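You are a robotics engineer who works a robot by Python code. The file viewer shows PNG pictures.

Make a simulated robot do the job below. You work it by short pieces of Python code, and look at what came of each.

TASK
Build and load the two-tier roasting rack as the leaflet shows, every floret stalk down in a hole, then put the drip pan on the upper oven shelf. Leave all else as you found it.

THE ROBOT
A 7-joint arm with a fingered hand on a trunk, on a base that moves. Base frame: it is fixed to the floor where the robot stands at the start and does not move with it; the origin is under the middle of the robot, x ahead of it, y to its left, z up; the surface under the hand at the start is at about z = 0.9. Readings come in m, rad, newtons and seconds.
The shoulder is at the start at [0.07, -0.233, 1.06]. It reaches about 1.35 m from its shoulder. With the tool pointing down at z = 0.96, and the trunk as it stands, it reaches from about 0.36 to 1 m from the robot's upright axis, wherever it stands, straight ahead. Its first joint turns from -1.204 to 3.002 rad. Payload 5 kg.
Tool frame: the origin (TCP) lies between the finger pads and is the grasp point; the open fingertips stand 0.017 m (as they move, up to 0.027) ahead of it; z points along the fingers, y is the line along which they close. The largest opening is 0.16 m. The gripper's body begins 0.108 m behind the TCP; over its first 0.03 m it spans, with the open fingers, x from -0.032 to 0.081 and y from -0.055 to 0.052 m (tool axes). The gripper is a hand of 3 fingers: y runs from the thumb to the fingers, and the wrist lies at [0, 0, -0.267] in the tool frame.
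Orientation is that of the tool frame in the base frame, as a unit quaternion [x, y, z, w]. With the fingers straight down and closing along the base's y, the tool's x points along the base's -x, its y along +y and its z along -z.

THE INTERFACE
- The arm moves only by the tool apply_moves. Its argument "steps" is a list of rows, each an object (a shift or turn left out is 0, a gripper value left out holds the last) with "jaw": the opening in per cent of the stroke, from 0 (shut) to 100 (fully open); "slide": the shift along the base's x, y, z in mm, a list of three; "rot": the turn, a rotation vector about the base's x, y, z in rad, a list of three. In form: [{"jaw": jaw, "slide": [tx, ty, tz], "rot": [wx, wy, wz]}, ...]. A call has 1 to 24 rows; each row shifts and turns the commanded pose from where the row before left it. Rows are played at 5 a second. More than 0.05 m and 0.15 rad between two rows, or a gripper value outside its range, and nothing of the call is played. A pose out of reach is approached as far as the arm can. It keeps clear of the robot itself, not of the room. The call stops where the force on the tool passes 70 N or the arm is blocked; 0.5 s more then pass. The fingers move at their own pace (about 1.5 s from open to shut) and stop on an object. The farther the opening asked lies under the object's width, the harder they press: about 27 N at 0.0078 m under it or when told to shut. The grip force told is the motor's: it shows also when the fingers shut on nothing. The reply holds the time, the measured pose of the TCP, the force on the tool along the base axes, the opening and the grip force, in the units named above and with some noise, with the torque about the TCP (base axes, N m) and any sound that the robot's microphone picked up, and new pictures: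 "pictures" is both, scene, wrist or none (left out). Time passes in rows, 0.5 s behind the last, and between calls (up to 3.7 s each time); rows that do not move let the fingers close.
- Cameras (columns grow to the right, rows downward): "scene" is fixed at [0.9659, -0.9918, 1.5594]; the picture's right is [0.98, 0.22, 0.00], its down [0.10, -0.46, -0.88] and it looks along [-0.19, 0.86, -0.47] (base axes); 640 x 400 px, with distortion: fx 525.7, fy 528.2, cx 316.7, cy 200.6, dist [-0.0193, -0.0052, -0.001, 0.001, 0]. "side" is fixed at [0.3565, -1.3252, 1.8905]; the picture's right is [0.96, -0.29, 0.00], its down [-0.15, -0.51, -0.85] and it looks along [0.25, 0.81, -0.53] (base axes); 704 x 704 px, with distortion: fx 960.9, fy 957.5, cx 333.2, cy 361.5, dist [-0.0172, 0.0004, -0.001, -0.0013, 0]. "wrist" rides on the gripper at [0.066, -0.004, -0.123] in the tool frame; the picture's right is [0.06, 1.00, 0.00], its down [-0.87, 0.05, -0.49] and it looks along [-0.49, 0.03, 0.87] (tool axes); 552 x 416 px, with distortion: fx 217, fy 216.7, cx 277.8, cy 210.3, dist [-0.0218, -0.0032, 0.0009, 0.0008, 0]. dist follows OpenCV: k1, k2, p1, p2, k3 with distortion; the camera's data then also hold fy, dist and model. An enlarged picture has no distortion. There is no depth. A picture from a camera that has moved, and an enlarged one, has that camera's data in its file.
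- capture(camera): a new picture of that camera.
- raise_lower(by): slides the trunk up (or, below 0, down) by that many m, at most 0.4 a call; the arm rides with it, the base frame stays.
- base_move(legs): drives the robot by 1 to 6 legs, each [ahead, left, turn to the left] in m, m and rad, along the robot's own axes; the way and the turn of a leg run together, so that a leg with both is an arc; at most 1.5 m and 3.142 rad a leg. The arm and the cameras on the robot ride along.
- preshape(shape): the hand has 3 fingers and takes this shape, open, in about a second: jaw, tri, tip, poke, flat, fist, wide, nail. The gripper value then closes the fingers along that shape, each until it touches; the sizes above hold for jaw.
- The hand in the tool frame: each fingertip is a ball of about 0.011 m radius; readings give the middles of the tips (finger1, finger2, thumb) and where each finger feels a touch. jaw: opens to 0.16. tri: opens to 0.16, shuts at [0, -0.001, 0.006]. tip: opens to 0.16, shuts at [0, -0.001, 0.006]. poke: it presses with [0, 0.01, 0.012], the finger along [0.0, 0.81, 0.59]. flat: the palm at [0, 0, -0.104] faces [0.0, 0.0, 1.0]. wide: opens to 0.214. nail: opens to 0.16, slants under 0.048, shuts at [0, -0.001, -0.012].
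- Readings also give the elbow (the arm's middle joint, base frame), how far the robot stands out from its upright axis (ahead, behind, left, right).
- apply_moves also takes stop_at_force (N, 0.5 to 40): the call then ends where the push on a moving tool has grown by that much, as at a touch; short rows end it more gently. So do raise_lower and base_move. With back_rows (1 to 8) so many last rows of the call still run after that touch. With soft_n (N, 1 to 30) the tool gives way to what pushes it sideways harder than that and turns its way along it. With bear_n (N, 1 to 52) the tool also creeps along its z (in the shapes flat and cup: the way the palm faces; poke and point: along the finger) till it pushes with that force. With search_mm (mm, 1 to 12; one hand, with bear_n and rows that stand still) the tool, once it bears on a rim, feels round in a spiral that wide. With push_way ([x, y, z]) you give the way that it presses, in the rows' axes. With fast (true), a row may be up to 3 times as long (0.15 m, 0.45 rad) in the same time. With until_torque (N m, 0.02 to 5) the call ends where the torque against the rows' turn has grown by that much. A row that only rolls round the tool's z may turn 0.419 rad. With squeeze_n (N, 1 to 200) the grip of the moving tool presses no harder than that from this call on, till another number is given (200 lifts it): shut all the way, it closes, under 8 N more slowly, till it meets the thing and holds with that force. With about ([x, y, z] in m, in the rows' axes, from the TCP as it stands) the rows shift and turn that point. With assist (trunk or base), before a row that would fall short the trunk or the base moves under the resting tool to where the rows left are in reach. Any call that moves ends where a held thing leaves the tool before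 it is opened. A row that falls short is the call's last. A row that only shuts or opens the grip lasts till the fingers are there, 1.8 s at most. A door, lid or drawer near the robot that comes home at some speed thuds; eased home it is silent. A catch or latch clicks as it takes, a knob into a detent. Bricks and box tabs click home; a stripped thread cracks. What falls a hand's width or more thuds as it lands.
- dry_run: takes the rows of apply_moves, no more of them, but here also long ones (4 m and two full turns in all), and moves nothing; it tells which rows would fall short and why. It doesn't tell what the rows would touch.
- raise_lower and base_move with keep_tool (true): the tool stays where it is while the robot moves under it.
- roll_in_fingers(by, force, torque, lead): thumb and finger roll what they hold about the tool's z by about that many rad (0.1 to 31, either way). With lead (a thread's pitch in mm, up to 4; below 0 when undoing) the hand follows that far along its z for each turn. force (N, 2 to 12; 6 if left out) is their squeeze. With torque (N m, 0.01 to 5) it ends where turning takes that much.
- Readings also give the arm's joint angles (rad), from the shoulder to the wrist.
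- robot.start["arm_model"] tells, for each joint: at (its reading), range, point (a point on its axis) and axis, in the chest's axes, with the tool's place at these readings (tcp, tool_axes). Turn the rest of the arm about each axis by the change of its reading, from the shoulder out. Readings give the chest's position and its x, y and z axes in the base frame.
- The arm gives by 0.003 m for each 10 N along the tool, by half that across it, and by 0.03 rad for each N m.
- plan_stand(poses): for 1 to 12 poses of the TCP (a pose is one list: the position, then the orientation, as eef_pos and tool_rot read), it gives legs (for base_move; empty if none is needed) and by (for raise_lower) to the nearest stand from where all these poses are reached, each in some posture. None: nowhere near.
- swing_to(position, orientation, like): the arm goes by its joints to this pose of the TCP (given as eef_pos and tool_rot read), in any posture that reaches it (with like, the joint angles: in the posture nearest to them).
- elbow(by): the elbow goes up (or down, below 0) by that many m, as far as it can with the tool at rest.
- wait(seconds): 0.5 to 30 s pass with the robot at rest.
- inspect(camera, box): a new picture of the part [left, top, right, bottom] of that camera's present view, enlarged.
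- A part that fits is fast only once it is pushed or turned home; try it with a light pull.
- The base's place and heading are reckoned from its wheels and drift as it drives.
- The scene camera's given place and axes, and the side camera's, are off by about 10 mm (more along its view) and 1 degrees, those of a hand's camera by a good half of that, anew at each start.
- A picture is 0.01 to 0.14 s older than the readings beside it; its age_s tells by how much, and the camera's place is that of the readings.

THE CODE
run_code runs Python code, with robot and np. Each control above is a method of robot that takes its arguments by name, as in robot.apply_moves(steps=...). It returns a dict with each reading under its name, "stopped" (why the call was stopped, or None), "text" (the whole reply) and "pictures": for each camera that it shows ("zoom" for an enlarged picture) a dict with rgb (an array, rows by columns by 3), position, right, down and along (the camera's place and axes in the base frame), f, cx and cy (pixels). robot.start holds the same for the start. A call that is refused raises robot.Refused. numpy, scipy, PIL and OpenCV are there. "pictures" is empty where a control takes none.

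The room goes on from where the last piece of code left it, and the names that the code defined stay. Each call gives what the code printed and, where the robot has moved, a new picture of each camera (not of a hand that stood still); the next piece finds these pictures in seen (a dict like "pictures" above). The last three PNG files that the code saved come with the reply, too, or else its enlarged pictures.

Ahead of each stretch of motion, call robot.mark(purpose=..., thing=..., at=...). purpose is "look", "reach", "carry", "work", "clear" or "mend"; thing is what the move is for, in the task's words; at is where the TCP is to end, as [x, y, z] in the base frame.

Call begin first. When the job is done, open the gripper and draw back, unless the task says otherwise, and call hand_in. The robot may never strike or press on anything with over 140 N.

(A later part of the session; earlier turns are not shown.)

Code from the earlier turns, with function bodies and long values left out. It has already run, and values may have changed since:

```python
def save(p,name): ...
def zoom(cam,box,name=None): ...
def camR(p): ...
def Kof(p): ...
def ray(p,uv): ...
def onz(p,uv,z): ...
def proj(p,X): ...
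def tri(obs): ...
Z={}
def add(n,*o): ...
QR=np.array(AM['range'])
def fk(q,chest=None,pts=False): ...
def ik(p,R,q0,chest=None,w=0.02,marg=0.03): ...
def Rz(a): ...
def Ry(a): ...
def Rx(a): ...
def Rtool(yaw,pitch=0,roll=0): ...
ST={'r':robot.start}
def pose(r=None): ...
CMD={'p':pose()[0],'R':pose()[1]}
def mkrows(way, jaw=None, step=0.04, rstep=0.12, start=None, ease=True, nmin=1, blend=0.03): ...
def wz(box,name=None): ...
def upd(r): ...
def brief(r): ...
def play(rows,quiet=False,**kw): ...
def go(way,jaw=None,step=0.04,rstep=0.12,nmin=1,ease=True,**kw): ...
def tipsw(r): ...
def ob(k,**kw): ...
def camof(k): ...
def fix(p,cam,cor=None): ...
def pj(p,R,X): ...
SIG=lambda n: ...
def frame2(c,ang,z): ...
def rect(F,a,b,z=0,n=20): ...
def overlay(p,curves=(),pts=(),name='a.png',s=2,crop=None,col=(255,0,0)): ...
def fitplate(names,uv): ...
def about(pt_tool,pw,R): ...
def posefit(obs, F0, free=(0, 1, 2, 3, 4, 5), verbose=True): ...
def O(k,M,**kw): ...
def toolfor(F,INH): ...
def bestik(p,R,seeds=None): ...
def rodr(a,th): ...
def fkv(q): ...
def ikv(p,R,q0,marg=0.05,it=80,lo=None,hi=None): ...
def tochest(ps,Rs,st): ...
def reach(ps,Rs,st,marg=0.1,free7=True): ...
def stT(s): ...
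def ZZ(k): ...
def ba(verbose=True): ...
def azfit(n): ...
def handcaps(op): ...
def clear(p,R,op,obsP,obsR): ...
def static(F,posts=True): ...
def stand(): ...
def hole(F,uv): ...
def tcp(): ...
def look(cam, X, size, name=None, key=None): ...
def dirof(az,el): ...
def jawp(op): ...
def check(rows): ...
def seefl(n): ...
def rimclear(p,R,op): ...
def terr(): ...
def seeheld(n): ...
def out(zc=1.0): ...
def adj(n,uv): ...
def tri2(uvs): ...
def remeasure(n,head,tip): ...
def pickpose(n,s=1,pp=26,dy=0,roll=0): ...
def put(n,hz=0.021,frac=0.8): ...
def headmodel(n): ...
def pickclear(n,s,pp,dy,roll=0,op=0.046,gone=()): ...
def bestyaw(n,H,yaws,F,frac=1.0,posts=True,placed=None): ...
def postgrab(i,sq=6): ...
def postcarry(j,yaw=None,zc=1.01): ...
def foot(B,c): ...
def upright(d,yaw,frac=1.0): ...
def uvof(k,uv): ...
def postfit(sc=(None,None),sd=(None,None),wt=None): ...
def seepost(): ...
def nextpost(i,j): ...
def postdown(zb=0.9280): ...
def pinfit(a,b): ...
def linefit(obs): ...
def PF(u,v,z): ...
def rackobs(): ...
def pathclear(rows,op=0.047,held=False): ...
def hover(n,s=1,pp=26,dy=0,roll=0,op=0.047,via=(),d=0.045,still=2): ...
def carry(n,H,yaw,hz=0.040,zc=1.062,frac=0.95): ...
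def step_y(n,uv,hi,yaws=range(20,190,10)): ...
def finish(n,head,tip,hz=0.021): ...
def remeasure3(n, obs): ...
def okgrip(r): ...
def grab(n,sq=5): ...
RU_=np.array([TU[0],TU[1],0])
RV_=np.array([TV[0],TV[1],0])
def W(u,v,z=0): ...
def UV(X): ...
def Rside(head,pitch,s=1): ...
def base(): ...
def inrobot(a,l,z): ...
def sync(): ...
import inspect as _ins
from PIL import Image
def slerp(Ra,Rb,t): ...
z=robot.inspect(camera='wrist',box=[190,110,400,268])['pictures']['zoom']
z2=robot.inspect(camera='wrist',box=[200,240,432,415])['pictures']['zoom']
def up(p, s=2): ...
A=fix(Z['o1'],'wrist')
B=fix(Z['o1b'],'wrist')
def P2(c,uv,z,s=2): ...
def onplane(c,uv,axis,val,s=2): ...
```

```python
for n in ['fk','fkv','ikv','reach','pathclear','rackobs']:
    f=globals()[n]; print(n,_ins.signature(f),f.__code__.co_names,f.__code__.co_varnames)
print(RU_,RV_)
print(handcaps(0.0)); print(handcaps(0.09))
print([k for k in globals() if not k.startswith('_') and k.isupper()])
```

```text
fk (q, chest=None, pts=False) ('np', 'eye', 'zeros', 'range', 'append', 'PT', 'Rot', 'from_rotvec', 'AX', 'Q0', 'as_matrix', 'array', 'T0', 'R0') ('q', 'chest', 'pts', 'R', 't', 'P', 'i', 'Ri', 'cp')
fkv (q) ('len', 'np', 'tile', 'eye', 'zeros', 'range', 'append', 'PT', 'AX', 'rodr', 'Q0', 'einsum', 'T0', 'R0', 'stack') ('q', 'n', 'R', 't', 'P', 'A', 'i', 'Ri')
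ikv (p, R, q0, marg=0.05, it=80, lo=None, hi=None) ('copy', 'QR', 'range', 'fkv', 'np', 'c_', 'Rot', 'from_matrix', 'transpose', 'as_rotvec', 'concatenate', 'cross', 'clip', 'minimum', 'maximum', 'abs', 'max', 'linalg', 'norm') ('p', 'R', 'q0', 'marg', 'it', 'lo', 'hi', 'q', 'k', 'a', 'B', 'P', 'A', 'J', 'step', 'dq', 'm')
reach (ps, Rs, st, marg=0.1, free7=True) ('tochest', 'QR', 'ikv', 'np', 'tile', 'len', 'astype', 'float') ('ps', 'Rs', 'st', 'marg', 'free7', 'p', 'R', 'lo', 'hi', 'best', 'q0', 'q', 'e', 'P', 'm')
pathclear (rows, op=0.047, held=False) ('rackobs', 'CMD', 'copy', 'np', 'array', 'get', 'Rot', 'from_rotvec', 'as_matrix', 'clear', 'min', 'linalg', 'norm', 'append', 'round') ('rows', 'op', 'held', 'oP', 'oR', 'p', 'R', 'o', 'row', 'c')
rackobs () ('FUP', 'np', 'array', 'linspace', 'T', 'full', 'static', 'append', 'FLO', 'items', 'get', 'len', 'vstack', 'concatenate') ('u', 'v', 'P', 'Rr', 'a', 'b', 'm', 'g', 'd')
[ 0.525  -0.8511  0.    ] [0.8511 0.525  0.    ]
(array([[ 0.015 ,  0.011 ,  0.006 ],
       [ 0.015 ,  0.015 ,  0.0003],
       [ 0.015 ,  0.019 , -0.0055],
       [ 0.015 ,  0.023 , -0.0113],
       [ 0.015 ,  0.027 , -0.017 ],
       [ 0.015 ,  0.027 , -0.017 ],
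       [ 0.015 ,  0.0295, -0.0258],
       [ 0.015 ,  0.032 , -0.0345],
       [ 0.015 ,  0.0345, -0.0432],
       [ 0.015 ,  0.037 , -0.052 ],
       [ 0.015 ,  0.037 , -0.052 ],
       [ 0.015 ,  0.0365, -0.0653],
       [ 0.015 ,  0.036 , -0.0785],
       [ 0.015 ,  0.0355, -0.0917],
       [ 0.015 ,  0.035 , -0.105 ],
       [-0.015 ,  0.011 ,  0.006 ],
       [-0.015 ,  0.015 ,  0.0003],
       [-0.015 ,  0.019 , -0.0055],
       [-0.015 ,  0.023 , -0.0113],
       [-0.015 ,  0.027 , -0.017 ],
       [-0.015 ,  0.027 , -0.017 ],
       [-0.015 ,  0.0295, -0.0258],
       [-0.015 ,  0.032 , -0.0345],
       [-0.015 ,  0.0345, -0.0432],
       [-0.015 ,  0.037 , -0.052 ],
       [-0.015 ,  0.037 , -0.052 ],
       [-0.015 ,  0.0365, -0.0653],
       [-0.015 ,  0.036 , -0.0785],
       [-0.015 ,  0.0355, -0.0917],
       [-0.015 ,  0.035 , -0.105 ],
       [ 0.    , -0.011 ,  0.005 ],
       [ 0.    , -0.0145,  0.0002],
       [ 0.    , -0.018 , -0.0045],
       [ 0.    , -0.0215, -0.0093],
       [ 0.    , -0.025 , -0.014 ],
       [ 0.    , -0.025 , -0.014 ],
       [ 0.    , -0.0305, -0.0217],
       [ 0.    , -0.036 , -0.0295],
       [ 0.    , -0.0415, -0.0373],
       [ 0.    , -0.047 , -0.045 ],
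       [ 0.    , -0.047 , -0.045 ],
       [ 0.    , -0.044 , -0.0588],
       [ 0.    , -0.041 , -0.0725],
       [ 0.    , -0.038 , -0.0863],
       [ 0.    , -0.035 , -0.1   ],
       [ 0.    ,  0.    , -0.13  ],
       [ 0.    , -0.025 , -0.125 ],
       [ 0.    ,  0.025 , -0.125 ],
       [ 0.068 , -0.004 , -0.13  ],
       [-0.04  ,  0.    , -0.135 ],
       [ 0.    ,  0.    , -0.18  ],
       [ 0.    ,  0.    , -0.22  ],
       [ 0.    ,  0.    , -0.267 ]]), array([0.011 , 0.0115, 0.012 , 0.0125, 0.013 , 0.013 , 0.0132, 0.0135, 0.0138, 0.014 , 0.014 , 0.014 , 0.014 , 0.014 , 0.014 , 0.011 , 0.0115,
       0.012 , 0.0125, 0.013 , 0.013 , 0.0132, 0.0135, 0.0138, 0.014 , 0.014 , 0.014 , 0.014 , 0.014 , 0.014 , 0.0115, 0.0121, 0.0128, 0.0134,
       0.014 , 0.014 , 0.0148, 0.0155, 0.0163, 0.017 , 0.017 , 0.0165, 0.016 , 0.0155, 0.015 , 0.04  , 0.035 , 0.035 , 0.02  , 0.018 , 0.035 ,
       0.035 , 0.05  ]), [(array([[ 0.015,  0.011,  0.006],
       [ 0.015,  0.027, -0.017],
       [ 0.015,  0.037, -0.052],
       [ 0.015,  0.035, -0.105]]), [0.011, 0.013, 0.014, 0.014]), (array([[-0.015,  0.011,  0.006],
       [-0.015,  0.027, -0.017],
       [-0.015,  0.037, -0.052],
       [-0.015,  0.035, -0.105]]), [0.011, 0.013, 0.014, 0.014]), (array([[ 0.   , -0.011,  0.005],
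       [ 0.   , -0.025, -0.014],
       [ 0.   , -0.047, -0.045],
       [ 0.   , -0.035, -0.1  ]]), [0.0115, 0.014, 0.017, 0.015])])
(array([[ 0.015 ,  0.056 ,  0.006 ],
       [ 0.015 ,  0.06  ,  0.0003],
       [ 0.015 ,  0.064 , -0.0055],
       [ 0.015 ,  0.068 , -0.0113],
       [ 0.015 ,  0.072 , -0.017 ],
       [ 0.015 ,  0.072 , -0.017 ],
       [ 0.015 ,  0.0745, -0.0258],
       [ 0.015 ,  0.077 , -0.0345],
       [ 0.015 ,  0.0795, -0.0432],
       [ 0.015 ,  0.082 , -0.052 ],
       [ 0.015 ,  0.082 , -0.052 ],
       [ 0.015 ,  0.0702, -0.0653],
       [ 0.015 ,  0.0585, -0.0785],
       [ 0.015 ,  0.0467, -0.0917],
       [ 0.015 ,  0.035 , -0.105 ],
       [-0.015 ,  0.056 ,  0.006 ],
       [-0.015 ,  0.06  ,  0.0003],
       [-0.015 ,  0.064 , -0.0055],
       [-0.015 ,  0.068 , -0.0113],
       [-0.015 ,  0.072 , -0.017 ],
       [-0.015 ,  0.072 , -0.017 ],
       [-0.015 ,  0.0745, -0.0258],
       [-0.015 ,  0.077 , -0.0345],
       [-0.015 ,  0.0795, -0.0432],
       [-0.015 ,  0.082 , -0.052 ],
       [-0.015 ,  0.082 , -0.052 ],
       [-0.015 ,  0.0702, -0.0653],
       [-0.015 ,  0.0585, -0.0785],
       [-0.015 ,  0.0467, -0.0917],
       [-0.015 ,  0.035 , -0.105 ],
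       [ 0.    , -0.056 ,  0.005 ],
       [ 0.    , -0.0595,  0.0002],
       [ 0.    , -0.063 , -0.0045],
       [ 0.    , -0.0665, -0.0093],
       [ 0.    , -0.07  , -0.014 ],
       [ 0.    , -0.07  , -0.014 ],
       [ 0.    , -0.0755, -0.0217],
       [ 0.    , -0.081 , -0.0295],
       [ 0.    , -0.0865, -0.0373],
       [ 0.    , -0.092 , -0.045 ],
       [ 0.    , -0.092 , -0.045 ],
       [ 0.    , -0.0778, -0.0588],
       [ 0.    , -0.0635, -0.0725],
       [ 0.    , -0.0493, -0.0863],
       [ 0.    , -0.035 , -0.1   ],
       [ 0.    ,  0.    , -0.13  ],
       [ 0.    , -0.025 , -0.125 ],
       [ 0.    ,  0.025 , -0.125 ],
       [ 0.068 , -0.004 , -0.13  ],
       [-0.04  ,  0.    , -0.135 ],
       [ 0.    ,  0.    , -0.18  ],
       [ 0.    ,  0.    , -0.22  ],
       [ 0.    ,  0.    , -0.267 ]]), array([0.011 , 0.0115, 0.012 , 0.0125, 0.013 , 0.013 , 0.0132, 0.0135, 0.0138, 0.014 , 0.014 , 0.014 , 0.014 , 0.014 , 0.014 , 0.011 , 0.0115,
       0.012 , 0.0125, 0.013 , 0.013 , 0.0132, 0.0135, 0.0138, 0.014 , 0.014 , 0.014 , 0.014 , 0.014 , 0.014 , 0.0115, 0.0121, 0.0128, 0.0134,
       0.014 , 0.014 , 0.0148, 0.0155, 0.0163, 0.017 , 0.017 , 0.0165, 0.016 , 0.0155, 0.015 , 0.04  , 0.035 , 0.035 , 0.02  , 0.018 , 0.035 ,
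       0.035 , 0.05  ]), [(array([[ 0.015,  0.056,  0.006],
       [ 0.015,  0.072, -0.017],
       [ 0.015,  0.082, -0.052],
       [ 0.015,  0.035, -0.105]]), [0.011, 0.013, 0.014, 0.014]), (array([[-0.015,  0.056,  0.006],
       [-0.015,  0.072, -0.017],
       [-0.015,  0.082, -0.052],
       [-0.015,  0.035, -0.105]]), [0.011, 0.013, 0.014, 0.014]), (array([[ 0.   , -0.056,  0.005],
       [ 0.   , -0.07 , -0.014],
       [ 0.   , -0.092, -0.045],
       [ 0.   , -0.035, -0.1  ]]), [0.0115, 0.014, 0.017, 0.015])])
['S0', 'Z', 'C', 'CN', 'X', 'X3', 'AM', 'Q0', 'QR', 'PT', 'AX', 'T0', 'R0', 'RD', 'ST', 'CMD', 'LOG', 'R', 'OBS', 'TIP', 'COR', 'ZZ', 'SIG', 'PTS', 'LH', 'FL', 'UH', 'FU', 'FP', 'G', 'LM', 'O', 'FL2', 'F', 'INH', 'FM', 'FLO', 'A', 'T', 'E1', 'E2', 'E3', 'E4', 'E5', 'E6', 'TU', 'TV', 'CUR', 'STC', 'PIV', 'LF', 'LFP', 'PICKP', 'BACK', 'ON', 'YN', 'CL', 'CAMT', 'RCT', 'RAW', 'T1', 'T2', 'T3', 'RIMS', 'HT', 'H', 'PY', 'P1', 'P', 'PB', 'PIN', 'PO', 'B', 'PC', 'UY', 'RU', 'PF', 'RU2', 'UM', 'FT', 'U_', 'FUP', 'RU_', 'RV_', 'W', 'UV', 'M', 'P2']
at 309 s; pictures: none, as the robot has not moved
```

```python
R0=np.array(robot.start['arm_model']['tool_axes']).T
r=ST['r']; qn=np.array(r['joint angles'])
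out=fkv(qn[None]); print([np.shape(o) for o in out])
CA=np.array(r['chest axes']).T; CP=np.array(r['chest position'])
print(CP+CA@out[0][0], r['eef_pos']); print(np.round(CA@out[1][0],3)); print(np.round(pose()[1],3))
print(np.round((CA@out[2][0].T).T+CP,3), r['elbow'])
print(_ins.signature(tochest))
o=ikv(out[0],out[1],qn[None]); print([np.shape(x) for x in o])
```

```text
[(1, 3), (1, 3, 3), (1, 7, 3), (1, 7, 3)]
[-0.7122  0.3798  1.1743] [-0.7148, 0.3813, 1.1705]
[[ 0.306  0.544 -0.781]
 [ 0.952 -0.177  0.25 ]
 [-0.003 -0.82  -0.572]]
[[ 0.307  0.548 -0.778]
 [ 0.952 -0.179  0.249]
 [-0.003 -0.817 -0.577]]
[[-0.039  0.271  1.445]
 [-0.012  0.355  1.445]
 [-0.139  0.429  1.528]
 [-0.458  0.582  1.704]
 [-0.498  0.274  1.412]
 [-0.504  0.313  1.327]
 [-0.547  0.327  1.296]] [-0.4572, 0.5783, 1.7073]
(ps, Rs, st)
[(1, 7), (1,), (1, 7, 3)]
at 309 s; pictures: none, as the robot has not moved
```

```python
HV=np.degrees(np.arctan2(RV_[1],RV_[0])); HO=HV+90   # heading into the oven
DOOR=dict(hu=-0.95,hz=0.21,bu=-0.855,bz=0.685)
def barpos(th,V,D=None):
    D=D or DOOR
    a,b=D['bu']-D['hu'],D['bz']-D['hz']; t=np.radians(th)
    return W(D['hu']+a*np.cos(t)+b*np.sin(t),V,D['hz']-a*np.sin(t)+b*np.cos(t))
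def mkst(U,V,hd,cz):
    X=W(U,V,0); return (X[0],X[1],hd,cz-1.0588)
def track(ps,Rs,st,q0s=None,marg=0.08):
    P,Rr=tochest(ps,Rs,st); P=np.array(P); Rr=np.array(Rr)
    q=np.array(ST['r']['joint angles'])[None] if q0s is None else np.array(q0s)
    n=len(q); Q=[];E=[];PP=[]
    for i in range(len(P)):
        q,e,pts=ikv(np.tile(P[i],(n,1)),np.tile(Rr[i],(n,1,1)),q,marg=marg,it=60 if i==0 else 15)
        Q.append(q.copy());E.append(e.copy());PP.append(pts.copy())
    Rc=Rz(np.radians(st[2])) if abs(Rz(1.0)[0,0]-np.cos(1.0))<1e-9 else Rz(st[2])
    PP=np.array(PP)@Rc.T+np.array([st[0],st[1],st[3]+1.0588])
    return np.array(Q),np.array(E),PP
res=[]
import itertools,time
t0=time.time()
ths=np.linspace(0,88,9)
for (U,V),hd,cz,Vg in itertools.product([(-0.08,-1.0),(-0.08,-0.8),(-0.12,-0.6),(-0.2,-0.5),(-0.3,-0.45)],[130,150,170,190],[0.65,0.8,0.95],[-1.02]):
    ps=[barpos(t,Vg) for t in ths]; Rs=[Rside(HO,25-20*t/88) for t in ths]
    Q,E,PP=track(ps,Rs,mkst(U,V,hd,cz))
    res.append((E.max(),U,V,hd,cz,Vg,np.round(E[:,0]*1000).astype(int),np.round(Q[0,0],2),np.round(Q[-1,0],2)))
print(time.time()-t0)
for x in sorted(res,key=lambda x:x[0])[:25]: print(x[1:])
```

```text
14.707332849502563
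(-0.2, -0.5, 190, 0.65, -1.02, array([163, 128,  73,  35,  84, 139, 186, 219, 236]), array([ 2.7 ,  0.45, -2.49,  2.12, -1.39, -0.03,  0.73]), array([ 1.86, -0.32, -2.49,  1.96, -1.39,  0.11,  1.73]))
(-0.12, -0.6, 190, 0.65, -1.02, array([238, 199, 127,  66,  39,  93, 138, 180, 246]), array([ 2.74,  0.86, -2.49,  2.14, -1.39, -0.29,  0.39]), array([ 1.87, -0.32, -2.49,  2.2 , -1.39,  0.12,  1.98]))
(-0.2, -0.5, 130, 0.95, -1.02, array([134, 192, 249, 132, 155, 175, 195, 211, 245]), array([ 1.84, -0.32, -1.9 ,  1.61, -1.39, -0.74,  0.42]), array([ 0.58, -0.32, -2.11,  1.25, -0.84, -1.93, -0.19]))
(-0.3, -0.45, 190, 0.95, -1.02, array([128, 121, 111, 127, 185, 232, 260, 269, 243]), array([ 2.22,  0.18, -2.49,  2.07, -1.39, -0.08,  1.21]), array([ 0.53, -0.32, -1.13,  0.31, -1.15, -1.93,  0.39]))
(-0.08, -0.8, 170, 0.65, -1.02, array([103,  81,  94, 120, 147, 183, 219, 254, 275]), array([ 2.8 ,  0.63, -2.49,  2.31, -1.39, -0.24,  0.51]), array([ 1.84, -0.32, -2.49,  2.36, -1.39, -0.1 ,  1.98]))
(-0.08, -0.8, 190, 0.95, -1.02, array([ 38, 115, 183, 232, 258, 269, 277, 270, 232]), array([ 1.92,  1.58, -2.48,  2.43,  0.52, -1.93, -1.55]), array([ 0.52,  0.65, -1.89,  1.67, -0.19, -1.93, -0.19]))
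(-0.12, -0.6, 170, 0.95, -1.02, array([ 73,  94, 102, 121, 179, 225, 256, 281, 110]), array([ 2.15,  0.2 , -2.49,  2.02, -1.39, -0.41,  0.96]), array([ 0.51, -0.32, -1.78,  0.32, -1.39, -1.93,  0.68]))
(-0.12, -0.6, 130, 0.95, -1.02, array([ 60, 119, 182, 240, 284, 144, 130, 119, 132]), array([ 1.96, -0.32, -2.08,  1.65, -1.39, -0.63,  0.58]), array([ 0.62, -0.32, -2.22,  1.14, -0.79, -1.93, -0.12]))
(-0.12, -0.6, 170, 0.8, -1.02, array([ 46,  45,  26,  89, 154, 213, 259, 282, 290]), array([ 2.4 ,  0.17, -2.49,  2.07, -1.39, -0.25,  0.89]), array([ 1.56, -0.32, -2.49,  1.76, -1.39, -0.29,  1.46]))
(-0.08, -1.0, 170, 0.95, -1.02, array([132, 144, 166, 228, 266, 290, 267, 289, 234]), array([ 2.22,  1.48, -2.49,  2.43, -1.39, -1.31,  0.13]), array([ 0.68,  0.58, -2.29,  1.76, -0.24, -1.93, -0.02]))
(-0.3, -0.45, 190, 0.8, -1.02, array([116,  82,  53, 121, 193, 246, 279, 292, 288]), array([ 2.48,  0.13, -2.49,  2.14, -1.39,  0.06,  1.13]), array([ 1.54, -0.32, -2.49,  1.61, -1.39, -0.09,  1.58]))
(-0.12, -0.6, 170, 0.65, -1.02, array([ 20,   2,   0,  42, 107, 172, 229, 272, 297]), array([ 2.61,  0.15, -2.49,  2.03, -1.39, -0.11,  0.73]), array([ 1.82, -0.32, -2.48,  2.01, -1.39, -0.21,  1.56]))
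(-0.3, -0.45, 190, 0.65, -1.02, array([110,  66,  27,  85, 142, 197, 244, 279, 301]), array([ 2.7 ,  0.13, -2.49,  2.11, -1.39,  0.15,  0.94]), array([ 1.81, -0.32, -2.46,  1.81, -1.39,  0.08,  1.61]))
(-0.08, -0.8, 130, 0.95, -1.02, array([  0,  51, 121, 191, 252, 294, 314, 147, 108]), array([ 2.1 , -0.25, -2.32,  1.96, -1.39, -0.65,  0.89]), array([ 0.74, -0.2 , -2.49,  1.29, -0.35, -1.93, -0.28]))
(-0.2, -0.5, 190, 0.8, -1.02, array([161, 145, 104,  83, 109, 159, 198, 235, 314]), array([ 2.47,  0.48, -2.49,  2.14, -1.39, -0.15,  0.87]), array([ 1.62, -0.32, -2.49,  1.58, -1.39,  0.23,  1.48]))
(-0.2, -0.5, 190, 0.95, -1.02, array([157, 164, 158, 156, 171, 204, 250, 318, 152]), array([ 2.19,  0.52, -2.49,  2.07, -1.39, -0.34,  0.94]), array([ 0.59, -0.32, -1.73,  0.12, -1.39, -1.61,  0.65]))
(-0.12, -0.6, 150, 0.95, -1.02, array([  0,  59, 126, 193, 252, 298, 322, 151,  84]), array([ 2.12, -0.31, -2.46,  1.81, -1.37, -0.36,  1.  ]), array([ 0.57, -0.32, -2.39,  0.72, -0.  , -1.93, -0.64]))
(-0.2, -0.5, 170, 0.95, -1.02, array([ 50,  62, 116, 172, 231, 279, 311, 324, 286]), array([ 2.15, -0.09, -2.49,  1.89, -1.39, -0.21,  1.07]), array([ 0.49, -0.32, -1.88,  0.18, -0.81, -1.93,  0.09]))
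(-0.12, -0.6, 130, 0.8, -1.02, array([ 36,  89, 150, 218, 282, 329, 192, 171, 146]), array([ 2.22, -0.32, -2.01,  1.68, -1.39, -0.41,  0.56]), array([ 0.82, -0.32, -2.22,  1.42, -0.51, -1.93, -0.46]))
(-0.3, -0.45, 130, 0.95, -1.02, array([205, 263, 160, 203, 232, 259, 276, 305, 333]), array([ 1.78, -0.32, -1.79,  1.68, -1.39, -0.8 ,  0.39]), array([ 0.47, -0.32, -2.  ,  1.29, -1.06, -1.93, -0.08]))
(-0.08, -0.8, 150, 0.95, -1.02, array([ 34,  66,  90, 163, 226, 272, 304, 334, 157]), array([ 2.15,  0.06, -2.49,  2.15, -1.39, -0.61,  1.  ]), array([ 0.79,  0.02, -2.46,  1.4 ,  0.03, -1.93, -0.49]))
(-0.08, -0.8, 150, 0.8, -1.02, array([  0,   0,  39, 114, 187, 253, 303, 328, 340]), array([ 2.4 ,  0.07, -2.44,  2.21, -1.38, -0.46,  0.92]), array([ 1.55, -0.32, -2.49,  1.97, -1.39, -0.54,  1.39]))
(-0.08, -0.8, 150, 0.65, -1.02, array([  0,   0,   5,  57, 131, 204, 267, 316, 342]), array([ 2.59,  0.21, -2.31,  2.16, -1.39, -0.3 ,  0.65]), array([ 1.82, -0.32, -2.47,  2.25, -1.39, -0.5 ,  1.52]))
(-0.2, -0.5, 170, 0.8, -1.02, array([ 16,  11,  75, 141, 205, 262, 307, 334, 342]), array([ 2.38, -0.13, -2.49,  1.92, -1.39, -0.07,  0.98]), array([ 1.44, -0.32, -2.47,  1.58, -1.39, -0.54,  1.27]))
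(-0.2, -0.5, 150, 0.95, -1.02, array([ 58, 120, 186, 251, 307, 343, 176, 138, 126]), array([ 2.09, -0.32, -2.29,  1.7 , -1.39, -0.33,  0.88]), array([ 0.67, -0.32, -2.28,  1.05, -0.01, -1.93, -0.7 ]))
at 309 s; pictures: none, as the robot has not moved
```

```python
rng=np.random.default_rng(0)
QRa=np.array(QR)
def armpts(PP,n=6):
    # PP (...,7,3) -> sample pts and radii
    segs=[(1,3,0.075),(3,4,0.06),(4,5,0.055),(5,6,0.05)]
    L=[];Rr=[]
    for a,b,rad in segs:
        for t in np.linspace(0,1,n if b-a>1 or a==3 else 2):
            L.append(PP[...,a,:]*(1-t)+PP[...,b,:]*t);Rr.append(rad)
    return np.stack(L,-2),np.array(Rr)
def boxd(X,lo,hi):
    d=np.maximum(np.maximum(np.array(lo)-X,X-np.array(hi)),0); return np.linalg.norm(d,axis=-1)
def toUV(X): return np.stack([X@RU_,X@RV_,X[...,2]],-1)
BOX=[((-2,-4,0),(-0.975,1.1,0.93)),((-2,-1.75,0),(-0.91,-0.86,0.96)),((-2,-1.75,0.75),(-0.865,-0.86,0.86)),((0.24,-3,0),(1.05,-0.66,1.1)),((-3,-5,-1),(3,3,0.0)),((-2,-4,1.4),(-1.1,1.1,3)),((-0.15,0.464,0.86),(2,1.1,0.92))]
def doord(Y,th,D=None):
    D=D or DOOR; t=np.radians(th)
    du=Y[...,0]-D['hu'];dz=Y[...,2]-D['hz']
    a=du*np.cos(t)-dz*np.sin(t); b=du*np.sin(t)+dz*np.cos(t)
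    return boxd(np.stack([a,Y[...,1],b],-1),(-0.964-D['hu'],-1.75,0.0),(-0.925-D['hu'],-0.862,0.72-D['hz']))
def armclear(PP,st,ths=None,box=None):
    X,rad=armpts(PP); Y=toUV(X)
    d=np.min([boxd(Y,lo,hi) for lo,hi in (box or BOX)],0)-rad
    if ths is not None:
        for i,t in enumerate(ths): d[i]=np.minimum(d[i],doord(Y[i],t)-rad)
    rr=np.hypot(X[...,0]-st[0],X[...,1]-st[1])
    dself=np.minimum(np.hypot(np.maximum(rr-0.28,0),np.maximum(X[...,2]-0.28,0)),np.hypot(np.maximum(rr-0.17,0),np.maximum(X[...,2]-(st[3]+1.0588+0.1),0)))-rad
    dself[...,:2]=1
    return d.min(-1),dself.min(-1)
def search(ps,Rs,st,ths=None,n=60):
    q0=rng.uniform(QRa[:,0],QRa[:,1],(n,7)); q0[0]=ST['r']['joint angles']
    Q,E,PP=track(ps,Rs,st,q0)
    d,ds=armclear(PP,st,ths)
    jump=np.abs(np.diff(Q,axis=0)).max((0,2)) if len(ps)>1 else np.zeros(n)
    ok=(E.max(0)<0.002)&(d.min(0)>0.02)&(ds.min(0)>0.0)&(jump<0.7)
    return ok,Q,E,d,ds,PP
t0=time.time()
for (U,V),hd,cz,Vg in itertools.product([(-0.08,-1.0),(-0.1,-0.6),(-0.2,-0.45)],[122,150,180,210],[0.65,0.9],[-1.02]):
    ps=[barpos(t,Vg) for t in ths]; Rs=[Rside(HO+15,25-20*t/88) for t in ths]
    ok,Q,E,d,ds,PP=search(ps,Rs,mkst(U,V,hd,cz),ths)
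    good=((E<0.002)&(d>0.02)&(ds>0)); nmax=np.cumprod(good,0).sum(0); i=np.argmax(nmax+ok)
    print(U,V,hd,cz,ok.sum(),nmax[i],np.round(Q[0,i],2),np.round(Q[max(nmax[i]-1,0),i],2))
print(time.time()-t0)
```

```text
-0.08 -1.0 122 0.65 0 1 [ 2.4   0.47 -2.    2.24 -1.   -0.57 -0.08] [ 2.4   0.47 -2.    2.24 -1.   -0.57 -0.08]
-0.08 -1.0 122 0.9 0 2 [ 2.08  0.34 -2.24  2.27 -0.85 -1.04 -0.07] [ 2.16 -0.09 -2.42  2.42 -1.39 -1.16  0.94]
-0.08 -1.0 150 0.65 0 0 [ 2.62  0.95 -2.16  2.43 -1.39 -0.5   0.03] [ 2.62  0.95 -2.16  2.43 -1.39 -0.5   0.03]
-0.08 -1.0 150 0.9 0 0 [ 2.18  0.69 -2.49  2.43 -1.39 -1.12  0.51] [ 2.18  0.69 -2.49  2.43 -1.39 -1.12  0.51]
-0.08 -1.0 180 0.65 0 0 [ 0.86  2.14 -0.31  2.43 -1.39 -0.22 -0.27] [ 0.86  2.14 -0.31  2.43 -1.39 -0.22 -0.27]
-0.08 -1.0 180 0.9 0 0 [ 2.66  2.39 -2.06  2.43 -1.39 -0.91 -1.13] [ 2.66  2.39 -2.06  2.43 -1.39 -0.91 -1.13]
-0.08 -1.0 210 0.65 0 0 [ 2.89  0.19 -2.49  2.43 -1.39  0.91  1.21] [ 2.89  0.19 -2.49  2.43 -1.39  0.91  1.21]
-0.08 -1.0 210 0.9 0 0 [ 0.9  -0.03 -2.49  2.43 -1.39  0.63  2.92] [ 0.9  -0.03 -2.49  2.43 -1.39  0.63  2.92]
-0.1 -0.6 122 0.65 0 2 [ 2.32 -0.25 -1.82  1.64 -1.21 -0.43  0.14] [ 2.37 -0.32 -1.77  1.79 -1.35 -0.47  0.39]
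-0.1 -0.6 122 0.9 0 3 [ 1.04 -0.15 -1.17  1.71 -0.83 -1.62 -1.27] [ 0.96 -0.17 -1.45  1.91 -0.78 -1.89 -1.09]
-0.1 -0.6 150 0.65 0 3 [ 2.39  0.13 -2.1   1.92 -1.35 -0.41  0.39] [ 2.57 -0.25 -2.15  2.16 -1.39 -0.29  0.95]
-0.1 -0.6 150 0.9 0 2 [ 2.1  -0.02 -2.29  1.94 -1.38 -0.69  0.69] [ 2.2  -0.32 -2.41  2.04 -1.38 -0.57  1.06]
-0.1 -0.6 180 0.65 0 0 [ 2.68  0.61 -2.49  2.2  -1.39 -0.38  0.43] [ 2.68  0.61 -2.49  2.2  -1.39 -0.38  0.43]
-0.1 -0.6 180 0.9 0 1 [ 0.55  0.84 -0.54  2.28 -0.22 -1.93 -1.72] [ 0.55  0.84 -0.54  2.28 -0.22 -1.93 -1.72]
-0.1 -0.6 210 0.65 0 0 [ 2.89  0.49 -2.49  2.43 -1.39  0.31  1.01] [ 2.89  0.49 -2.49  2.43 -1.39  0.31  1.01]
-0.1 -0.6 210 0.9 0 0 [-0.6   2.49 -0.23  2.43 -1.39 -0.77  1.21] [-0.6   2.49 -0.23  2.43 -1.39 -0.77  1.21]
-0.2 -0.45 122 0.65 0 0 [ 2.07 -0.32 -1.48  1.57 -1.39 -0.64 -0.02] [ 2.07 -0.32 -1.48  1.57 -1.39 -0.64 -0.02]
-0.2 -0.45 122 0.9 0 0 [ 1.14 -0.32 -1.49  1.61  0.04 -1.65 -1.8 ] [ 1.14 -0.32 -1.49  1.61  0.04 -1.65 -1.8 ]
-0.2 -0.45 150 0.65 0 1 [ 2.4  -0.18 -2.05  1.67 -1.39 -0.26  0.45] [ 2.4  -0.18 -2.05  1.67 -1.39 -0.26  0.45]
-0.2 -0.45 150 0.9 0 1 [ 1.04  0.07 -1.16  1.78 -0.4  -1.91 -1.49] [ 1.04  0.07 -1.16  1.78 -0.4  -1.91 -1.49]
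-0.2 -0.45 180 0.65 0 3 [ 2.57  0.15 -2.48  2.   -1.39 -0.19  0.68] [ 2.59 -0.24 -2.43  2.12 -1.39 -0.01  1.09]
-0.2 -0.45 180 0.9 0 0 [ 2.21  0.19 -2.49  2.02 -1.39 -0.44  0.89] [ 2.21  0.19 -2.49  2.02 -1.39 -0.44  0.89]
-0.2 -0.45 210 0.65 0 0 [ 2.89  1.46 -2.49  2.23 -1.39 -0.68 -0.19] [ 2.89  1.46 -2.49  2.23 -1.39 -0.68 -0.19]
-0.2 -0.45 210 0.9 0 1 [ 0.65 -0.29  0.5   2.31  1.39 -0.47  1.68] [ 0.65 -0.29  0.5   2.31  1.39 -0.47  1.68]
9.762199640274048
at 309 s; pictures: none, as the robot has not moved
```

```python
t0=time.time()
for (U,V),hd,cz,yw in itertools.product([(-0.05,-0.45),(0.1,-0.3),(0.25,-0.3),(0.1,-0.1),(-0.15,-0.1)],[140,165,190],[0.65,0.85],[20,40]):
    Vg=-1.02
    ps=[barpos(t,Vg) for t in ths]; Rs=[Rside(HO+yw,30-15*t/88) for t in ths]
    ok,Q,E,d,ds,PP=search(ps,Rs,mkst(U,V,hd,cz),ths,n=40)
    good=((E<0.002)&(d>0.02)&(ds>0)); nmax=np.cumprod(good,0).sum(0); i=np.argmax(nmax+ok)
    if nmax[i]>=4: print(U,V,hd,cz,yw,ok.sum(),nmax[i],np.round(Q[0,i],2),np.round(Q[max(nmax[i]-1,0),i],2))
print(time.time()-t0)
```

```text
-0.05 -0.45 140 0.65 40 3 9 [ 1.01 -0.32 -0.51  1.59  0.09 -1.59 -2.92] [ 1.35 -0.32 -2.35  1.73  0.15 -1.65 -1.02]
-0.05 -0.45 140 0.85 20 0 7 [ 1.13 -0.13 -0.88  1.44 -1.17 -1.57 -1.1 ] [ 0.96 -0.26 -1.88  1.53 -0.66 -1.9  -0.65]
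-0.05 -0.45 140 0.85 40 0 7 [ 0.89 -0.09 -0.7   1.62 -0.52 -1.35 -2.14] [ 1.31 -0.27 -2.31  1.72  0.17 -1.6  -1.11]
-0.05 -0.45 165 0.65 20 0 4 [ 2.33  0.27 -2.2   1.68 -1.26 -0.35  0.15] [ 2.4  -0.19 -2.28  1.99 -1.39 -0.29  0.88]
-0.05 -0.45 165 0.65 40 5 9 [ 0.97  0.1  -0.31  1.85  0.13 -1.77 -2.92] [ 1.26  0.14 -2.15  1.89 -0.29 -1.85 -0.7 ]
-0.05 -0.45 165 0.85 40 7 9 [ 0.73  0.17 -0.24  1.87 -0.81 -1.52 -2.02] [ 1.08 -0.04 -2.3   1.47 -0.74 -1.73 -0.08]
-0.05 -0.45 190 0.85 40 0 5 [ 0.43  0.46  0.08  2.13  0.21 -1.62 -2.92] [ 0.81  0.85 -1.23  2.29 -0.5  -1.88 -1.06]
0.1 -0.3 140 0.65 40 15 9 [ 1.99 -0.28 -2.01  0.73 -0.7  -0.03 -0.73] [ 1.28 -0.32 -2.2   1.28  0.09 -1.25 -1.13]
0.1 -0.3 140 0.85 20 0 5 [ 1.45 -0.32 -1.2   0.66 -0.53 -1.01 -1.47] [ 1.2  -0.29 -1.6   1.23 -0.43 -1.48 -1.12]
0.1 -0.3 140 0.85 40 0 8 [ 1.82 -0.25 -2.11  0.85 -0.55 -0.22 -0.68] [ 1.04 -0.32 -2.2   1.06  0.43 -1.1  -1.51]
0.1 -0.3 165 0.65 20 12 9 [ 1.62  0.21 -1.03  0.95 -1.23 -1.17 -0.97] [ 1.1   0.02 -1.68  1.28 -0.9  -1.74 -0.39]
0.1 -0.3 165 0.65 40 15 9 [ 2.12  0.31 -2.16  1.2  -0.77 -0.23 -0.58] [ 1.53 -0.2  -2.44  1.42 -1.16 -1.2   0.46]
0.1 -0.3 165 0.85 20 11 9 [ 1.13  0.21 -0.81  1.21  0.05 -1.39 -2.2 ] [ 0.93 -0.11 -2.08  0.86  0.46 -1.46 -1.34]
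0.1 -0.3 165 0.85 40 18 9 [ 1.94  0.32 -2.24  1.28 -0.61 -0.42 -0.54] [ 1.2  -0.14 -2.49  1.11 -0.34 -1.29 -0.33]
0.1 -0.3 190 0.65 40 7 9 [ 0.98  0.42  0.07  1.56 -0.02 -1.56 -2.92] [ 1.37  0.6  -2.2   1.76  0.02 -1.62 -0.86]
0.1 -0.3 190 0.85 20 6 9 [ 0.89  0.71 -0.41  1.51 -0.52 -1.53 -1.72] [ 0.96  0.37 -1.84  1.21 -0.36 -1.68 -0.53]
0.1 -0.3 190 0.85 40 11 9 [ 1.54  1.07 -1.46  1.55 -0.88 -0.81 -0.94] [ 1.2   0.3  -2.34  1.32 -0.79 -1.46  0.15]
0.25 -0.3 165 0.65 20 12 9 [ 1.92  0.03 -2.27  0.46 -0.9  -0.05 -0.6 ] [ 1.47 -0.2  -2.44  1.06 -1.23 -0.97  0.47]
0.25 -0.3 165 0.65 40 15 9 [ 1.99  0.25 -2.21  0.76 -0.64  0.   -0.79] [ 1.56  0.02 -2.49  1.38 -0.48 -1.16 -0.19]
0.25 -0.3 165 0.85 20 10 9 [ 1.78  0.1  -2.28  0.65 -0.77 -0.25 -0.47] [ 1.1  -0.26 -2.49  0.58 -0.77 -1.01  0.04]
0.25 -0.3 165 0.85 40 17 9 [ 1.83  0.28 -2.28  0.88 -0.46 -0.16 -0.72] [ 1.19 -0.   -2.49  0.97  0.05 -1.09 -0.68]
0.25 -0.3 190 0.65 20 9 9 [ 1.38  0.77 -0.59  1.06 -0.89 -1.3  -1.56] [ 1.06  0.62 -1.52  1.43 -1.1  -1.68 -0.15]
0.25 -0.3 190 0.65 40 16 9 [ 2.27  0.87 -2.39  1.17 -0.72 -0.22 -0.82] [ 1.58  0.55 -2.49  1.63 -0.61 -1.34 -0.06]
0.25 -0.3 190 0.85 20 8 9 [ 0.92  0.54 -0.2   1.19  0.48 -1.24 -2.92] [ 0.73  0.41 -1.56  0.95  1.09 -1.21 -2.02]
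0.25 -0.3 190 0.85 40 16 9 [ 2.08  0.91 -2.46  1.26 -0.5  -0.35 -0.75] [ 1.24  0.46 -2.49  1.27  0.01 -1.29 -0.51]
0.1 -0.1 165 0.65 40 4 9 [ 1.61 -0.14 -0.6   0.33 -0.27 -0.88 -2.32] [ 1.08 -0.13 -1.81  0.89  0.38 -1.1  -1.65]
0.1 -0.1 165 0.85 40 0 8 [ 1.68 -0.16 -2.25  0.33 -0.61 -0.04 -0.71] [ 1.15 -0.32 -2.25  0.61 -0.24 -0.97 -0.72]
0.1 -0.1 190 0.65 20 10 9 [ 1.45  0.44 -0.72  0.85 -0.26 -1.4  -2.  ] [ 1.11  0.26 -1.67  1.05  0.06 -1.6  -1.21]
0.1 -0.1 190 0.65 40 17 9 [ 2.1   0.51 -2.32  0.94 -0.81 -0.19 -0.62] [ 1.51  0.1  -2.43  1.18 -1.   -1.05  0.27]
0.1 -0.1 190 0.85 20 8 9 [ 1.56  0.5  -1.42  0.77 -0.92 -0.97 -0.9 ] [ 0.95 -0.17 -1.92  0.14 -0.31 -1.11 -0.65]
0.1 -0.1 190 0.85 40 16 9 [ 1.93  0.54 -2.37  1.04 -0.64 -0.34 -0.52] [ 1.17 -0.   -2.49  0.72 -0.62 -1.01 -0.01]
-0.15 -0.1 165 0.65 20 0 4 [ 1.79 -0.32 -1.28  0.41 -1.19 -1.03 -0.79] [ 1.33 -0.32 -1.13  1.08 -0.36 -1.81 -1.46]
-0.15 -0.1 165 0.65 40 0 8 [ 1.56 -0.08 -0.93  0.92 -1.   -1.18 -1.28] [ 1.21 -0.32 -1.8   1.12 -0.32 -1.5  -1.02]
-0.15 -0.1 165 0.85 20 0 4 [ 1.71 -0.32 -1.87  0.56 -1.19 -0.64 -0.34] [ 1.22 -0.32 -1.31  0.96 -0.63 -1.68 -1.01]
-0.15 -0.1 165 0.85 40 0 6 [ 1.89 -0.13 -2.16  1.03 -0.87 -0.41 -0.29] [ 1.25 -0.32 -1.79  1.07 -0.7  -1.38 -0.66]
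-0.15 -0.1 190 0.65 40 8 9 [ 1.19  0.32 -0.4   1.41 -0.52 -1.63 -2.03] [ 1.16  0.14 -1.81  1.29 -0.22 -1.64 -0.94]
-0.15 -0.1 190 0.85 20 0 8 [ 1.18  0.33 -0.69  1.2  -1.02 -1.73 -1.06] [ 0.99 -0.13 -1.65  0.72 -0.38 -1.67 -0.73]
-0.15 -0.1 190 0.85 40 17 9 [ 2.02  0.4  -2.33  1.4  -0.97 -0.54 -0.1 ] [ 1.07 -0.32 -2.49  0.55 -1.01 -1.    0.25]
21.488823413848877
at 309 s; pictures: none, as the robot has not moved
```

```python
t0=time.time(); res=[]
ths=np.linspace(0,90,10)
for (U,V),hd,cz,(y0,y1) in itertools.product([(0.1,-0.3),(0.2,-0.3),(0.28,-0.28),(0.2,-0.2)],[170,180,190],[0.65,0.75],[(15,25),(20,35)]):
    Vg=-1.04
    ps=[barpos(t,Vg) for t in ths]; Rs=[Rside(HO+y0+(y1-y0)*t/90,28-16*t/90) for t in ths]
    st=mkst(U,V,hd,cz)
    Q,E,PP=track(ps,Rs,st,marg=0.15); d,ds=armclear(PP,st,ths)
    mg=np.minimum(Q-QRa[:,0],QRa[:,1]-Q).min()
    res.append((round(E.max(),4),U,V,hd,cz,y0,y1,round(d.min(),3),round(ds.min(),3),np.round(Q[0,0],2),np.round(Q[5,0],2),np.round(Q[-1,0],2)))
for x in sorted(res,key=lambda x:x[0])[:30]: print(*x)
```

```text
0.0 0.2 -0.3 170 0.65 20 35 0.087 0.113 [ 2.02  0.18 -2.27  0.78 -0.95 -0.22 -0.44] [ 1.94  0.08 -2.26  1.54 -1.25 -0.81  0.32] [ 1.48 -0.02 -2.42  1.3  -0.94 -1.24  0.21]
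0.0 0.2 -0.3 170 0.75 20 35 0.087 0.112 [ 1.94  0.21 -2.29  0.86 -0.89 -0.32 -0.38] [ 1.8   0.07 -2.28  1.48 -1.22 -0.91  0.33] [ 1.32  0.01 -2.42  1.15 -0.53 -1.29 -0.17]
0.0 0.28 -0.28 170 0.75 20 35 0.087 0.121 [ 1.78  0.08 -2.31  0.36 -0.79 -0.1  -0.6 ] [ 1.78  0.14 -2.28  1.36 -0.99 -0.9   0.05] [ 1.29  0.06 -2.42  1.03 -0.22 -1.17 -0.47]
0.0 0.28 -0.28 180 0.65 20 35 0.087 0.154 [ 1.98  0.35 -2.35  0.62 -0.88 -0.16 -0.56] [ 1.95  0.35 -2.33  1.54 -1.13 -0.85  0.16] [ 1.49  0.28 -2.42  1.33 -0.62 -1.25 -0.09]
0.0 0.28 -0.28 180 0.75 15 25 0.105 0.126 [ 1.88  0.32 -2.37  0.62 -0.89 -0.23 -0.44] [ 1.79  0.25 -2.34  1.37 -1.26 -0.85  0.36] [ 1.3   0.1  -2.42  0.96 -0.91 -1.14  0.22]
0.0 0.28 -0.28 180 0.75 20 35 0.087 0.149 [ 1.92  0.39 -2.36  0.72 -0.82 -0.25 -0.49] [ 1.82  0.34 -2.34  1.48 -1.07 -0.94  0.17] [ 1.33  0.25 -2.42  1.15 -0.31 -1.24 -0.34]
0.0 0.28 -0.28 190 0.65 20 35 0.087 0.177 [ 2.11  0.61 -2.41  0.84 -0.91 -0.27 -0.53] [ 2.01  0.56 -2.4   1.65 -1.2  -0.89  0.24] [ 1.5   0.48 -2.42  1.43 -0.72 -1.31  0.03]
0.0 0.28 -0.28 190 0.75 20 35 0.087 0.172 [ 2.02  0.65 -2.4   0.92 -0.85 -0.36 -0.48] [ 1.85  0.56 -2.38  1.59 -1.15 -0.99  0.24] [ 1.34  0.45 -2.42  1.26 -0.4  -1.31 -0.22]
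0.0 0.2 -0.2 180 0.65 20 35 0.087 0.127 [ 1.92  0.18 -2.34  0.46 -0.94 -0.12 -0.53] [ 1.91  0.16 -2.3   1.38 -1.21 -0.77  0.23] [ 1.46  0.06 -2.42  1.14 -0.88 -1.14  0.14]
0.0 0.2 -0.2 180 0.75 15 25 0.105 0.094 [ 1.82  0.15 -2.37  0.43 -0.96 -0.18 -0.42] [ 1.75  0.06 -2.33  1.2  -1.3  -0.75  0.38] [ 1.23 -0.09 -2.42  0.71 -0.94 -1.04  0.18]
0.0 0.2 -0.2 180 0.75 20 35 0.087 0.119 [ 1.87  0.23 -2.34  0.61 -0.89 -0.23 -0.44] [ 1.78  0.15 -2.32  1.32 -1.16 -0.85  0.25] [ 1.3   0.04 -2.42  0.95 -0.62 -1.16 -0.08]
0.0 0.2 -0.2 190 0.65 20 35 0.087 0.153 [ 2.06  0.46 -2.41  0.76 -0.97 -0.24 -0.44] [ 1.96  0.36 -2.38  1.51 -1.27 -0.79  0.34] [ 1.47  0.25 -2.42  1.25 -1.02 -1.19  0.32]
0.0 0.2 -0.2 190 0.75 20 35 0.087 0.144 [ 1.98  0.5  -2.41  0.85 -0.92 -0.33 -0.37] [ 1.82  0.35 -2.38  1.45 -1.24 -0.88  0.36] [ 1.32  0.22 -2.42  1.07 -0.78 -1.2   0.12]
0.0043 0.2 -0.3 180 0.75 20 35 0.087 0.136 [ 2.03  0.45 -2.36  1.05 -0.92 -0.39 -0.32] [ 1.84  0.24 -2.35  1.59 -1.31 -0.92  0.47] [ 1.34  0.16 -2.42  1.23 -0.8  -1.32  0.13]
0.0082 0.28 -0.28 170 0.65 20 35 0.087 0.119 [ 1.82  0.01 -2.42  0.18 -0.83  0.09 -0.62] [ 1.89  0.17 -2.22  1.41 -1.06 -0.84  0.03] [ 1.47  0.08 -2.42  1.22 -0.52 -1.18 -0.21]
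0.0095 0.28 -0.28 170 0.75 15 25 0.105 0.098 [ 1.73 -0.01 -2.42  0.18 -0.84 -0.01 -0.53] [ 1.76  0.04 -2.3   1.24 -1.17 -0.82  0.24] [ 1.26 -0.08 -2.42  0.83 -0.73 -1.11 -0.01]
0.0118 0.2 -0.2 170 0.75 20 35 0.087 0.089 [ 1.73 -0.1  -2.42  0.18 -0.84 -0.   -0.52] [ 1.76 -0.07 -2.31  1.19 -1.07 -0.79  0.15] [ 1.25 -0.14 -2.42  0.81 -0.44 -1.1  -0.3 ]
0.0127 0.28 -0.28 190 0.75 15 25 0.105 0.15 [ 1.99  0.6  -2.41  0.84 -0.92 -0.35 -0.4 ] [ 1.84  0.45 -2.42  1.49 -1.32 -0.87  0.46] [ 1.31  0.28 -2.42  1.06 -1.07 -1.16  0.43]
0.0149 0.2 -0.3 170 0.75 15 25 0.105 0.088 [ 1.92  0.14 -2.31  0.77 -0.97 -0.3  -0.32] [ 1.83 -0.07 -2.4   1.38 -1.32 -0.72  0.53] [ 1.27 -0.15 -2.42  0.93 -1.04 -1.17  0.3 ]
0.0154 0.2 -0.3 180 0.65 20 35 0.087 0.14 [ 2.11  0.42 -2.35  0.98 -0.98 -0.3  -0.38] [ 1.99  0.25 -2.36  1.66 -1.32 -0.81  0.45] [ 1.48  0.15 -2.42  1.38 -1.16 -1.27  0.45]
0.022 0.2 -0.2 190 0.75 15 25 0.105 0.124 [ 1.95  0.44 -2.42  0.75 -0.99 -0.3  -0.31] [ 1.81  0.27 -2.42  1.35 -1.32 -0.75  0.47] [ 1.27  0.09 -2.42  0.85 -1.1  -1.05  0.41]
0.0228 0.28 -0.28 180 0.65 15 25 0.105 0.136 [ 1.94  0.27 -2.37  0.48 -0.94 -0.13 -0.53] [ 1.93  0.26 -2.33  1.44 -1.3  -0.77  0.33] [ 1.45  0.12 -2.42  1.15 -1.13 -1.12  0.41]
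0.0244 0.28 -0.28 170 0.65 15 25 0.105 0.109 [ 1.82 -0.01 -2.42  0.18 -0.87  0.04 -0.58] [ 1.89  0.06 -2.27  1.31 -1.22 -0.74  0.23] [ 1.43 -0.06 -2.42  1.03 -0.98 -1.09  0.22]
0.0265 0.2 -0.2 170 0.65 20 35 0.087 0.098 [ 1.82 -0.1  -2.42  0.18 -0.87  0.05 -0.56] [ 1.88 -0.04 -2.27  1.25 -1.12 -0.72  0.14] [ 1.43 -0.12 -2.42  1.02 -0.73 -1.09 -0.04]
0.0273 0.2 -0.3 170 0.65 15 25 0.105 0.097 [ 1.99  0.11 -2.3   0.67 -1.01 -0.2  -0.4 ] [ 1.98 -0.06 -2.38  1.45 -1.32 -0.63  0.5 ] [ 1.43 -0.14 -2.42  1.11 -1.29 -1.1   0.54]
0.0277 0.28 -0.28 190 0.65 15 25 0.105 0.161 [ 2.07  0.56 -2.42  0.75 -0.98 -0.26 -0.48] [ 1.99  0.48 -2.42  1.57 -1.32 -0.79  0.38] [ 1.46  0.32 -2.42  1.25 -1.27 -1.15  0.58]
0.0302 0.2 -0.2 170 0.75 15 25 0.105 0.063 [ 1.73 -0.11 -2.42  0.18 -0.88 -0.05 -0.47] [ 1.73 -0.16 -2.34  1.05 -1.21 -0.69  0.27] [ 1.16 -0.25 -2.36  0.55 -0.69 -1.05 -0.16]
0.0433 0.2 -0.3 180 0.75 15 25 0.105 0.114 [ 2.01  0.39 -2.38  0.98 -1.   -0.37 -0.24] [ 1.86  0.17 -2.42  1.52 -1.32 -0.77  0.55] [ 1.29  0.02 -2.42  1.02 -1.24 -1.16  0.55]
0.0443 0.2 -0.2 170 0.65 15 25 0.105 0.077 [ 1.82 -0.11 -2.42  0.18 -0.91  0.01 -0.51] [ 1.86 -0.14 -2.31  1.12 -1.25 -0.62  0.25] [ 1.36 -0.25 -2.42  0.79 -1.01 -0.99  0.18]
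0.0515 0.2 -0.2 180 0.65 15 25 0.105 0.109 [ 1.83  0.06 -2.42  0.18 -1.   -0.02 -0.55] [ 1.9   0.06 -2.37  1.27 -1.32 -0.64  0.38] [ 1.4  -0.06 -2.42  0.94 -1.16 -1.01  0.39]
at 309 s; pictures: none, as the robot has not moved
```

```python
def legto(U,V,hd):
    x,y,th=ST['r']['robot x, y, heading']; X=W(U,V,0)
    dth=(np.radians(hd)-th+np.pi)%(2*np.pi)-np.pi
    d=X[:2]-np.array([x,y]); a=th+dth/2
    b=np.array([[np.cos(a),np.sin(a)],[-np.sin(a),np.cos(a)]])@d/np.sinc(dth/2/np.pi)
    return [float(b[0]),float(b[1]),float(dth)]
def after(r):
    upd(r); CMD['p'],CMD['R']=pose(r); x,y,th=r['robot x, y, heading']
    print('t',r['time_s'],'base UV',np.round(UV(np.array([x,y,0]))[:2],3),'hd',round(np.degrees(th),1),'chest z',r['chest position'][2],'tcp UV',np.round(UV(np.array(r['eef_pos'])),3),'F',r['wrist_force'],'stop',r['stopped'])
pg=barpos(0,-1.04); Rg=Rside(HO+18,28); pre=pg-0.20*Rg[:,2]
for cz in (1.04,0.72):
    Q,E,PP=track([pre,pg],[Rg,Rg],mkst(0.22,-0.25,180,cz)); print(cz,np.round(Q[:,0],2),np.round(E[:,0],4))
leg=legto(0.22,-0.25,180); print(leg)
robot.mark(purpose='reach',thing='oven door handle',at=list(map(float,pg)))
r=robot.base_move(legs=[leg]); after(r)
r=robot.raise_lower(by=-0.4); after(r)
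rows=mkrows([(pre,Rg)],jaw=100); print(len(rows),check(rows))
```

```text
1.04 [[ 1.9   0.35 -2.4   1.32 -1.07 -0.6   0.12]
 [ 1.62  0.28 -2.45  0.68 -0.72 -0.38 -0.24]] [0. 0.]
0.72 [[ 2.23  0.35 -2.34  1.26 -1.2  -0.34 -0.08]
 [ 1.96  0.3  -2.4   0.75 -0.92 -0.24 -0.37]] [0. 0.]
[0.016107562863463636, 0.4403469140533953, 0.30359265358979304]
t 312.1 base UV [ 0.221 -0.246] hd 179.9 chest z 1.4448 tcp UV [-0.22  -0.857  1.171] F [0.3, 0.2, 1.0] stop None
t 317.6 base UV [ 0.22  -0.245] hd 179.7 chest z 1.0454 tcp UV [-0.221 -0.856  0.77 ] F [-0.1, -0.8, -0.2] stop None
14 True
at 318 s; pictures: scene, wrist, side
```

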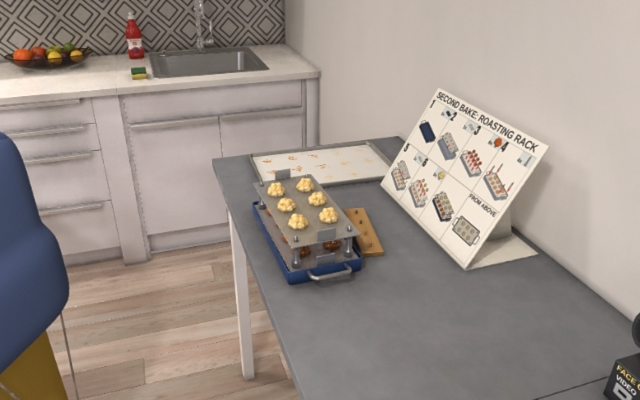

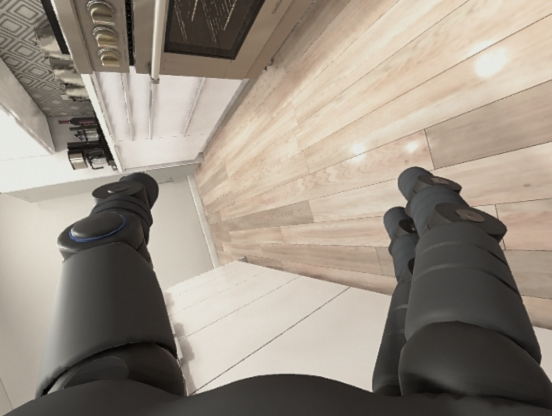

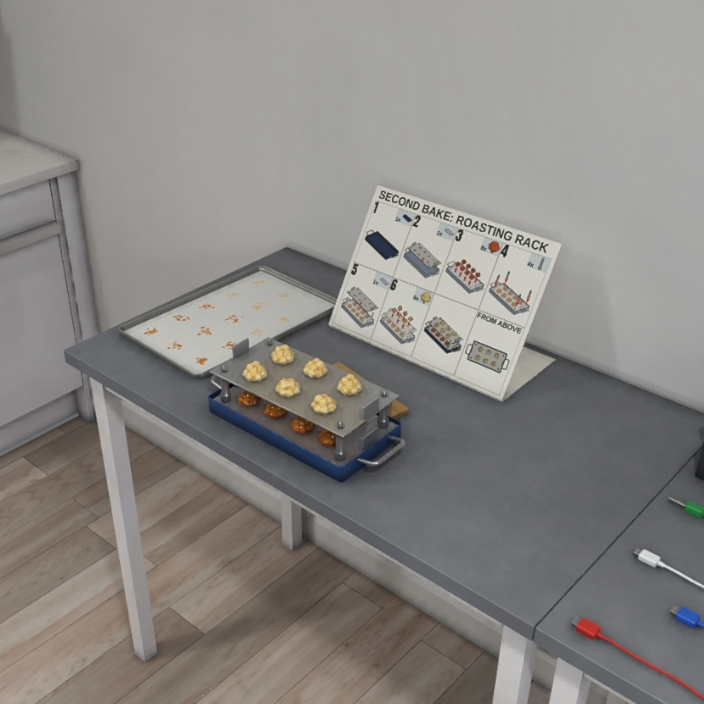

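```python
Z['o2full']=robot.capture(camera='wrist')['pictures']['wrist']
Z['o2']=robot.inspect(camera='wrist',box=[70,0,300,173])['pictures']['zoom']
up(Z['o2']).save('a.png')
mid=0.5*(pre+CMD['p'])
rows=mkrows([(pre,Rg)],jaw=100)
r=play(rows)
Z['o3full']=robot.capture(camera='wrist')['pictures']['wrist']
r=robot.raise_lower(by=-0.32,keep_tool=True); after(r); print(r['joint angles'],r['elbow'])
Z['o4full']=robot.capture(camera='wrist')['pictures']['wrist']
up(Z['o4full']).save('b.png')
```

```text
t 321.4 p [-1.1994  0.0693  0.7773] err mm [ 0.   1.8 -1.6] rot [0.07 0.11 0.06] F [0.5, 0.1, 0.3] M [-0.01, 0.02, -0.03] open 0.1593 grip 0.0 stop None
    joint angles: [1.813, 0.44, -2.154, 1.316, -1.166, -0.759, 0.01] | joints allow a turn about the tool's z of: [6.283, -3.142]
t 326.9 base UV [ 0.22  -0.245] hd 179.7 chest z 0.7263 tcp UV [-0.688 -0.985  0.777] F [0.8, 0.2, 0.3] stop None
[2.11, 0.433, -2.035, 1.236, -1.354, -0.548, -0.178] [-0.6206, 0.1246, 0.9805]
at 327 s; pictures: scene, wrist, side, a.png, b.png
```

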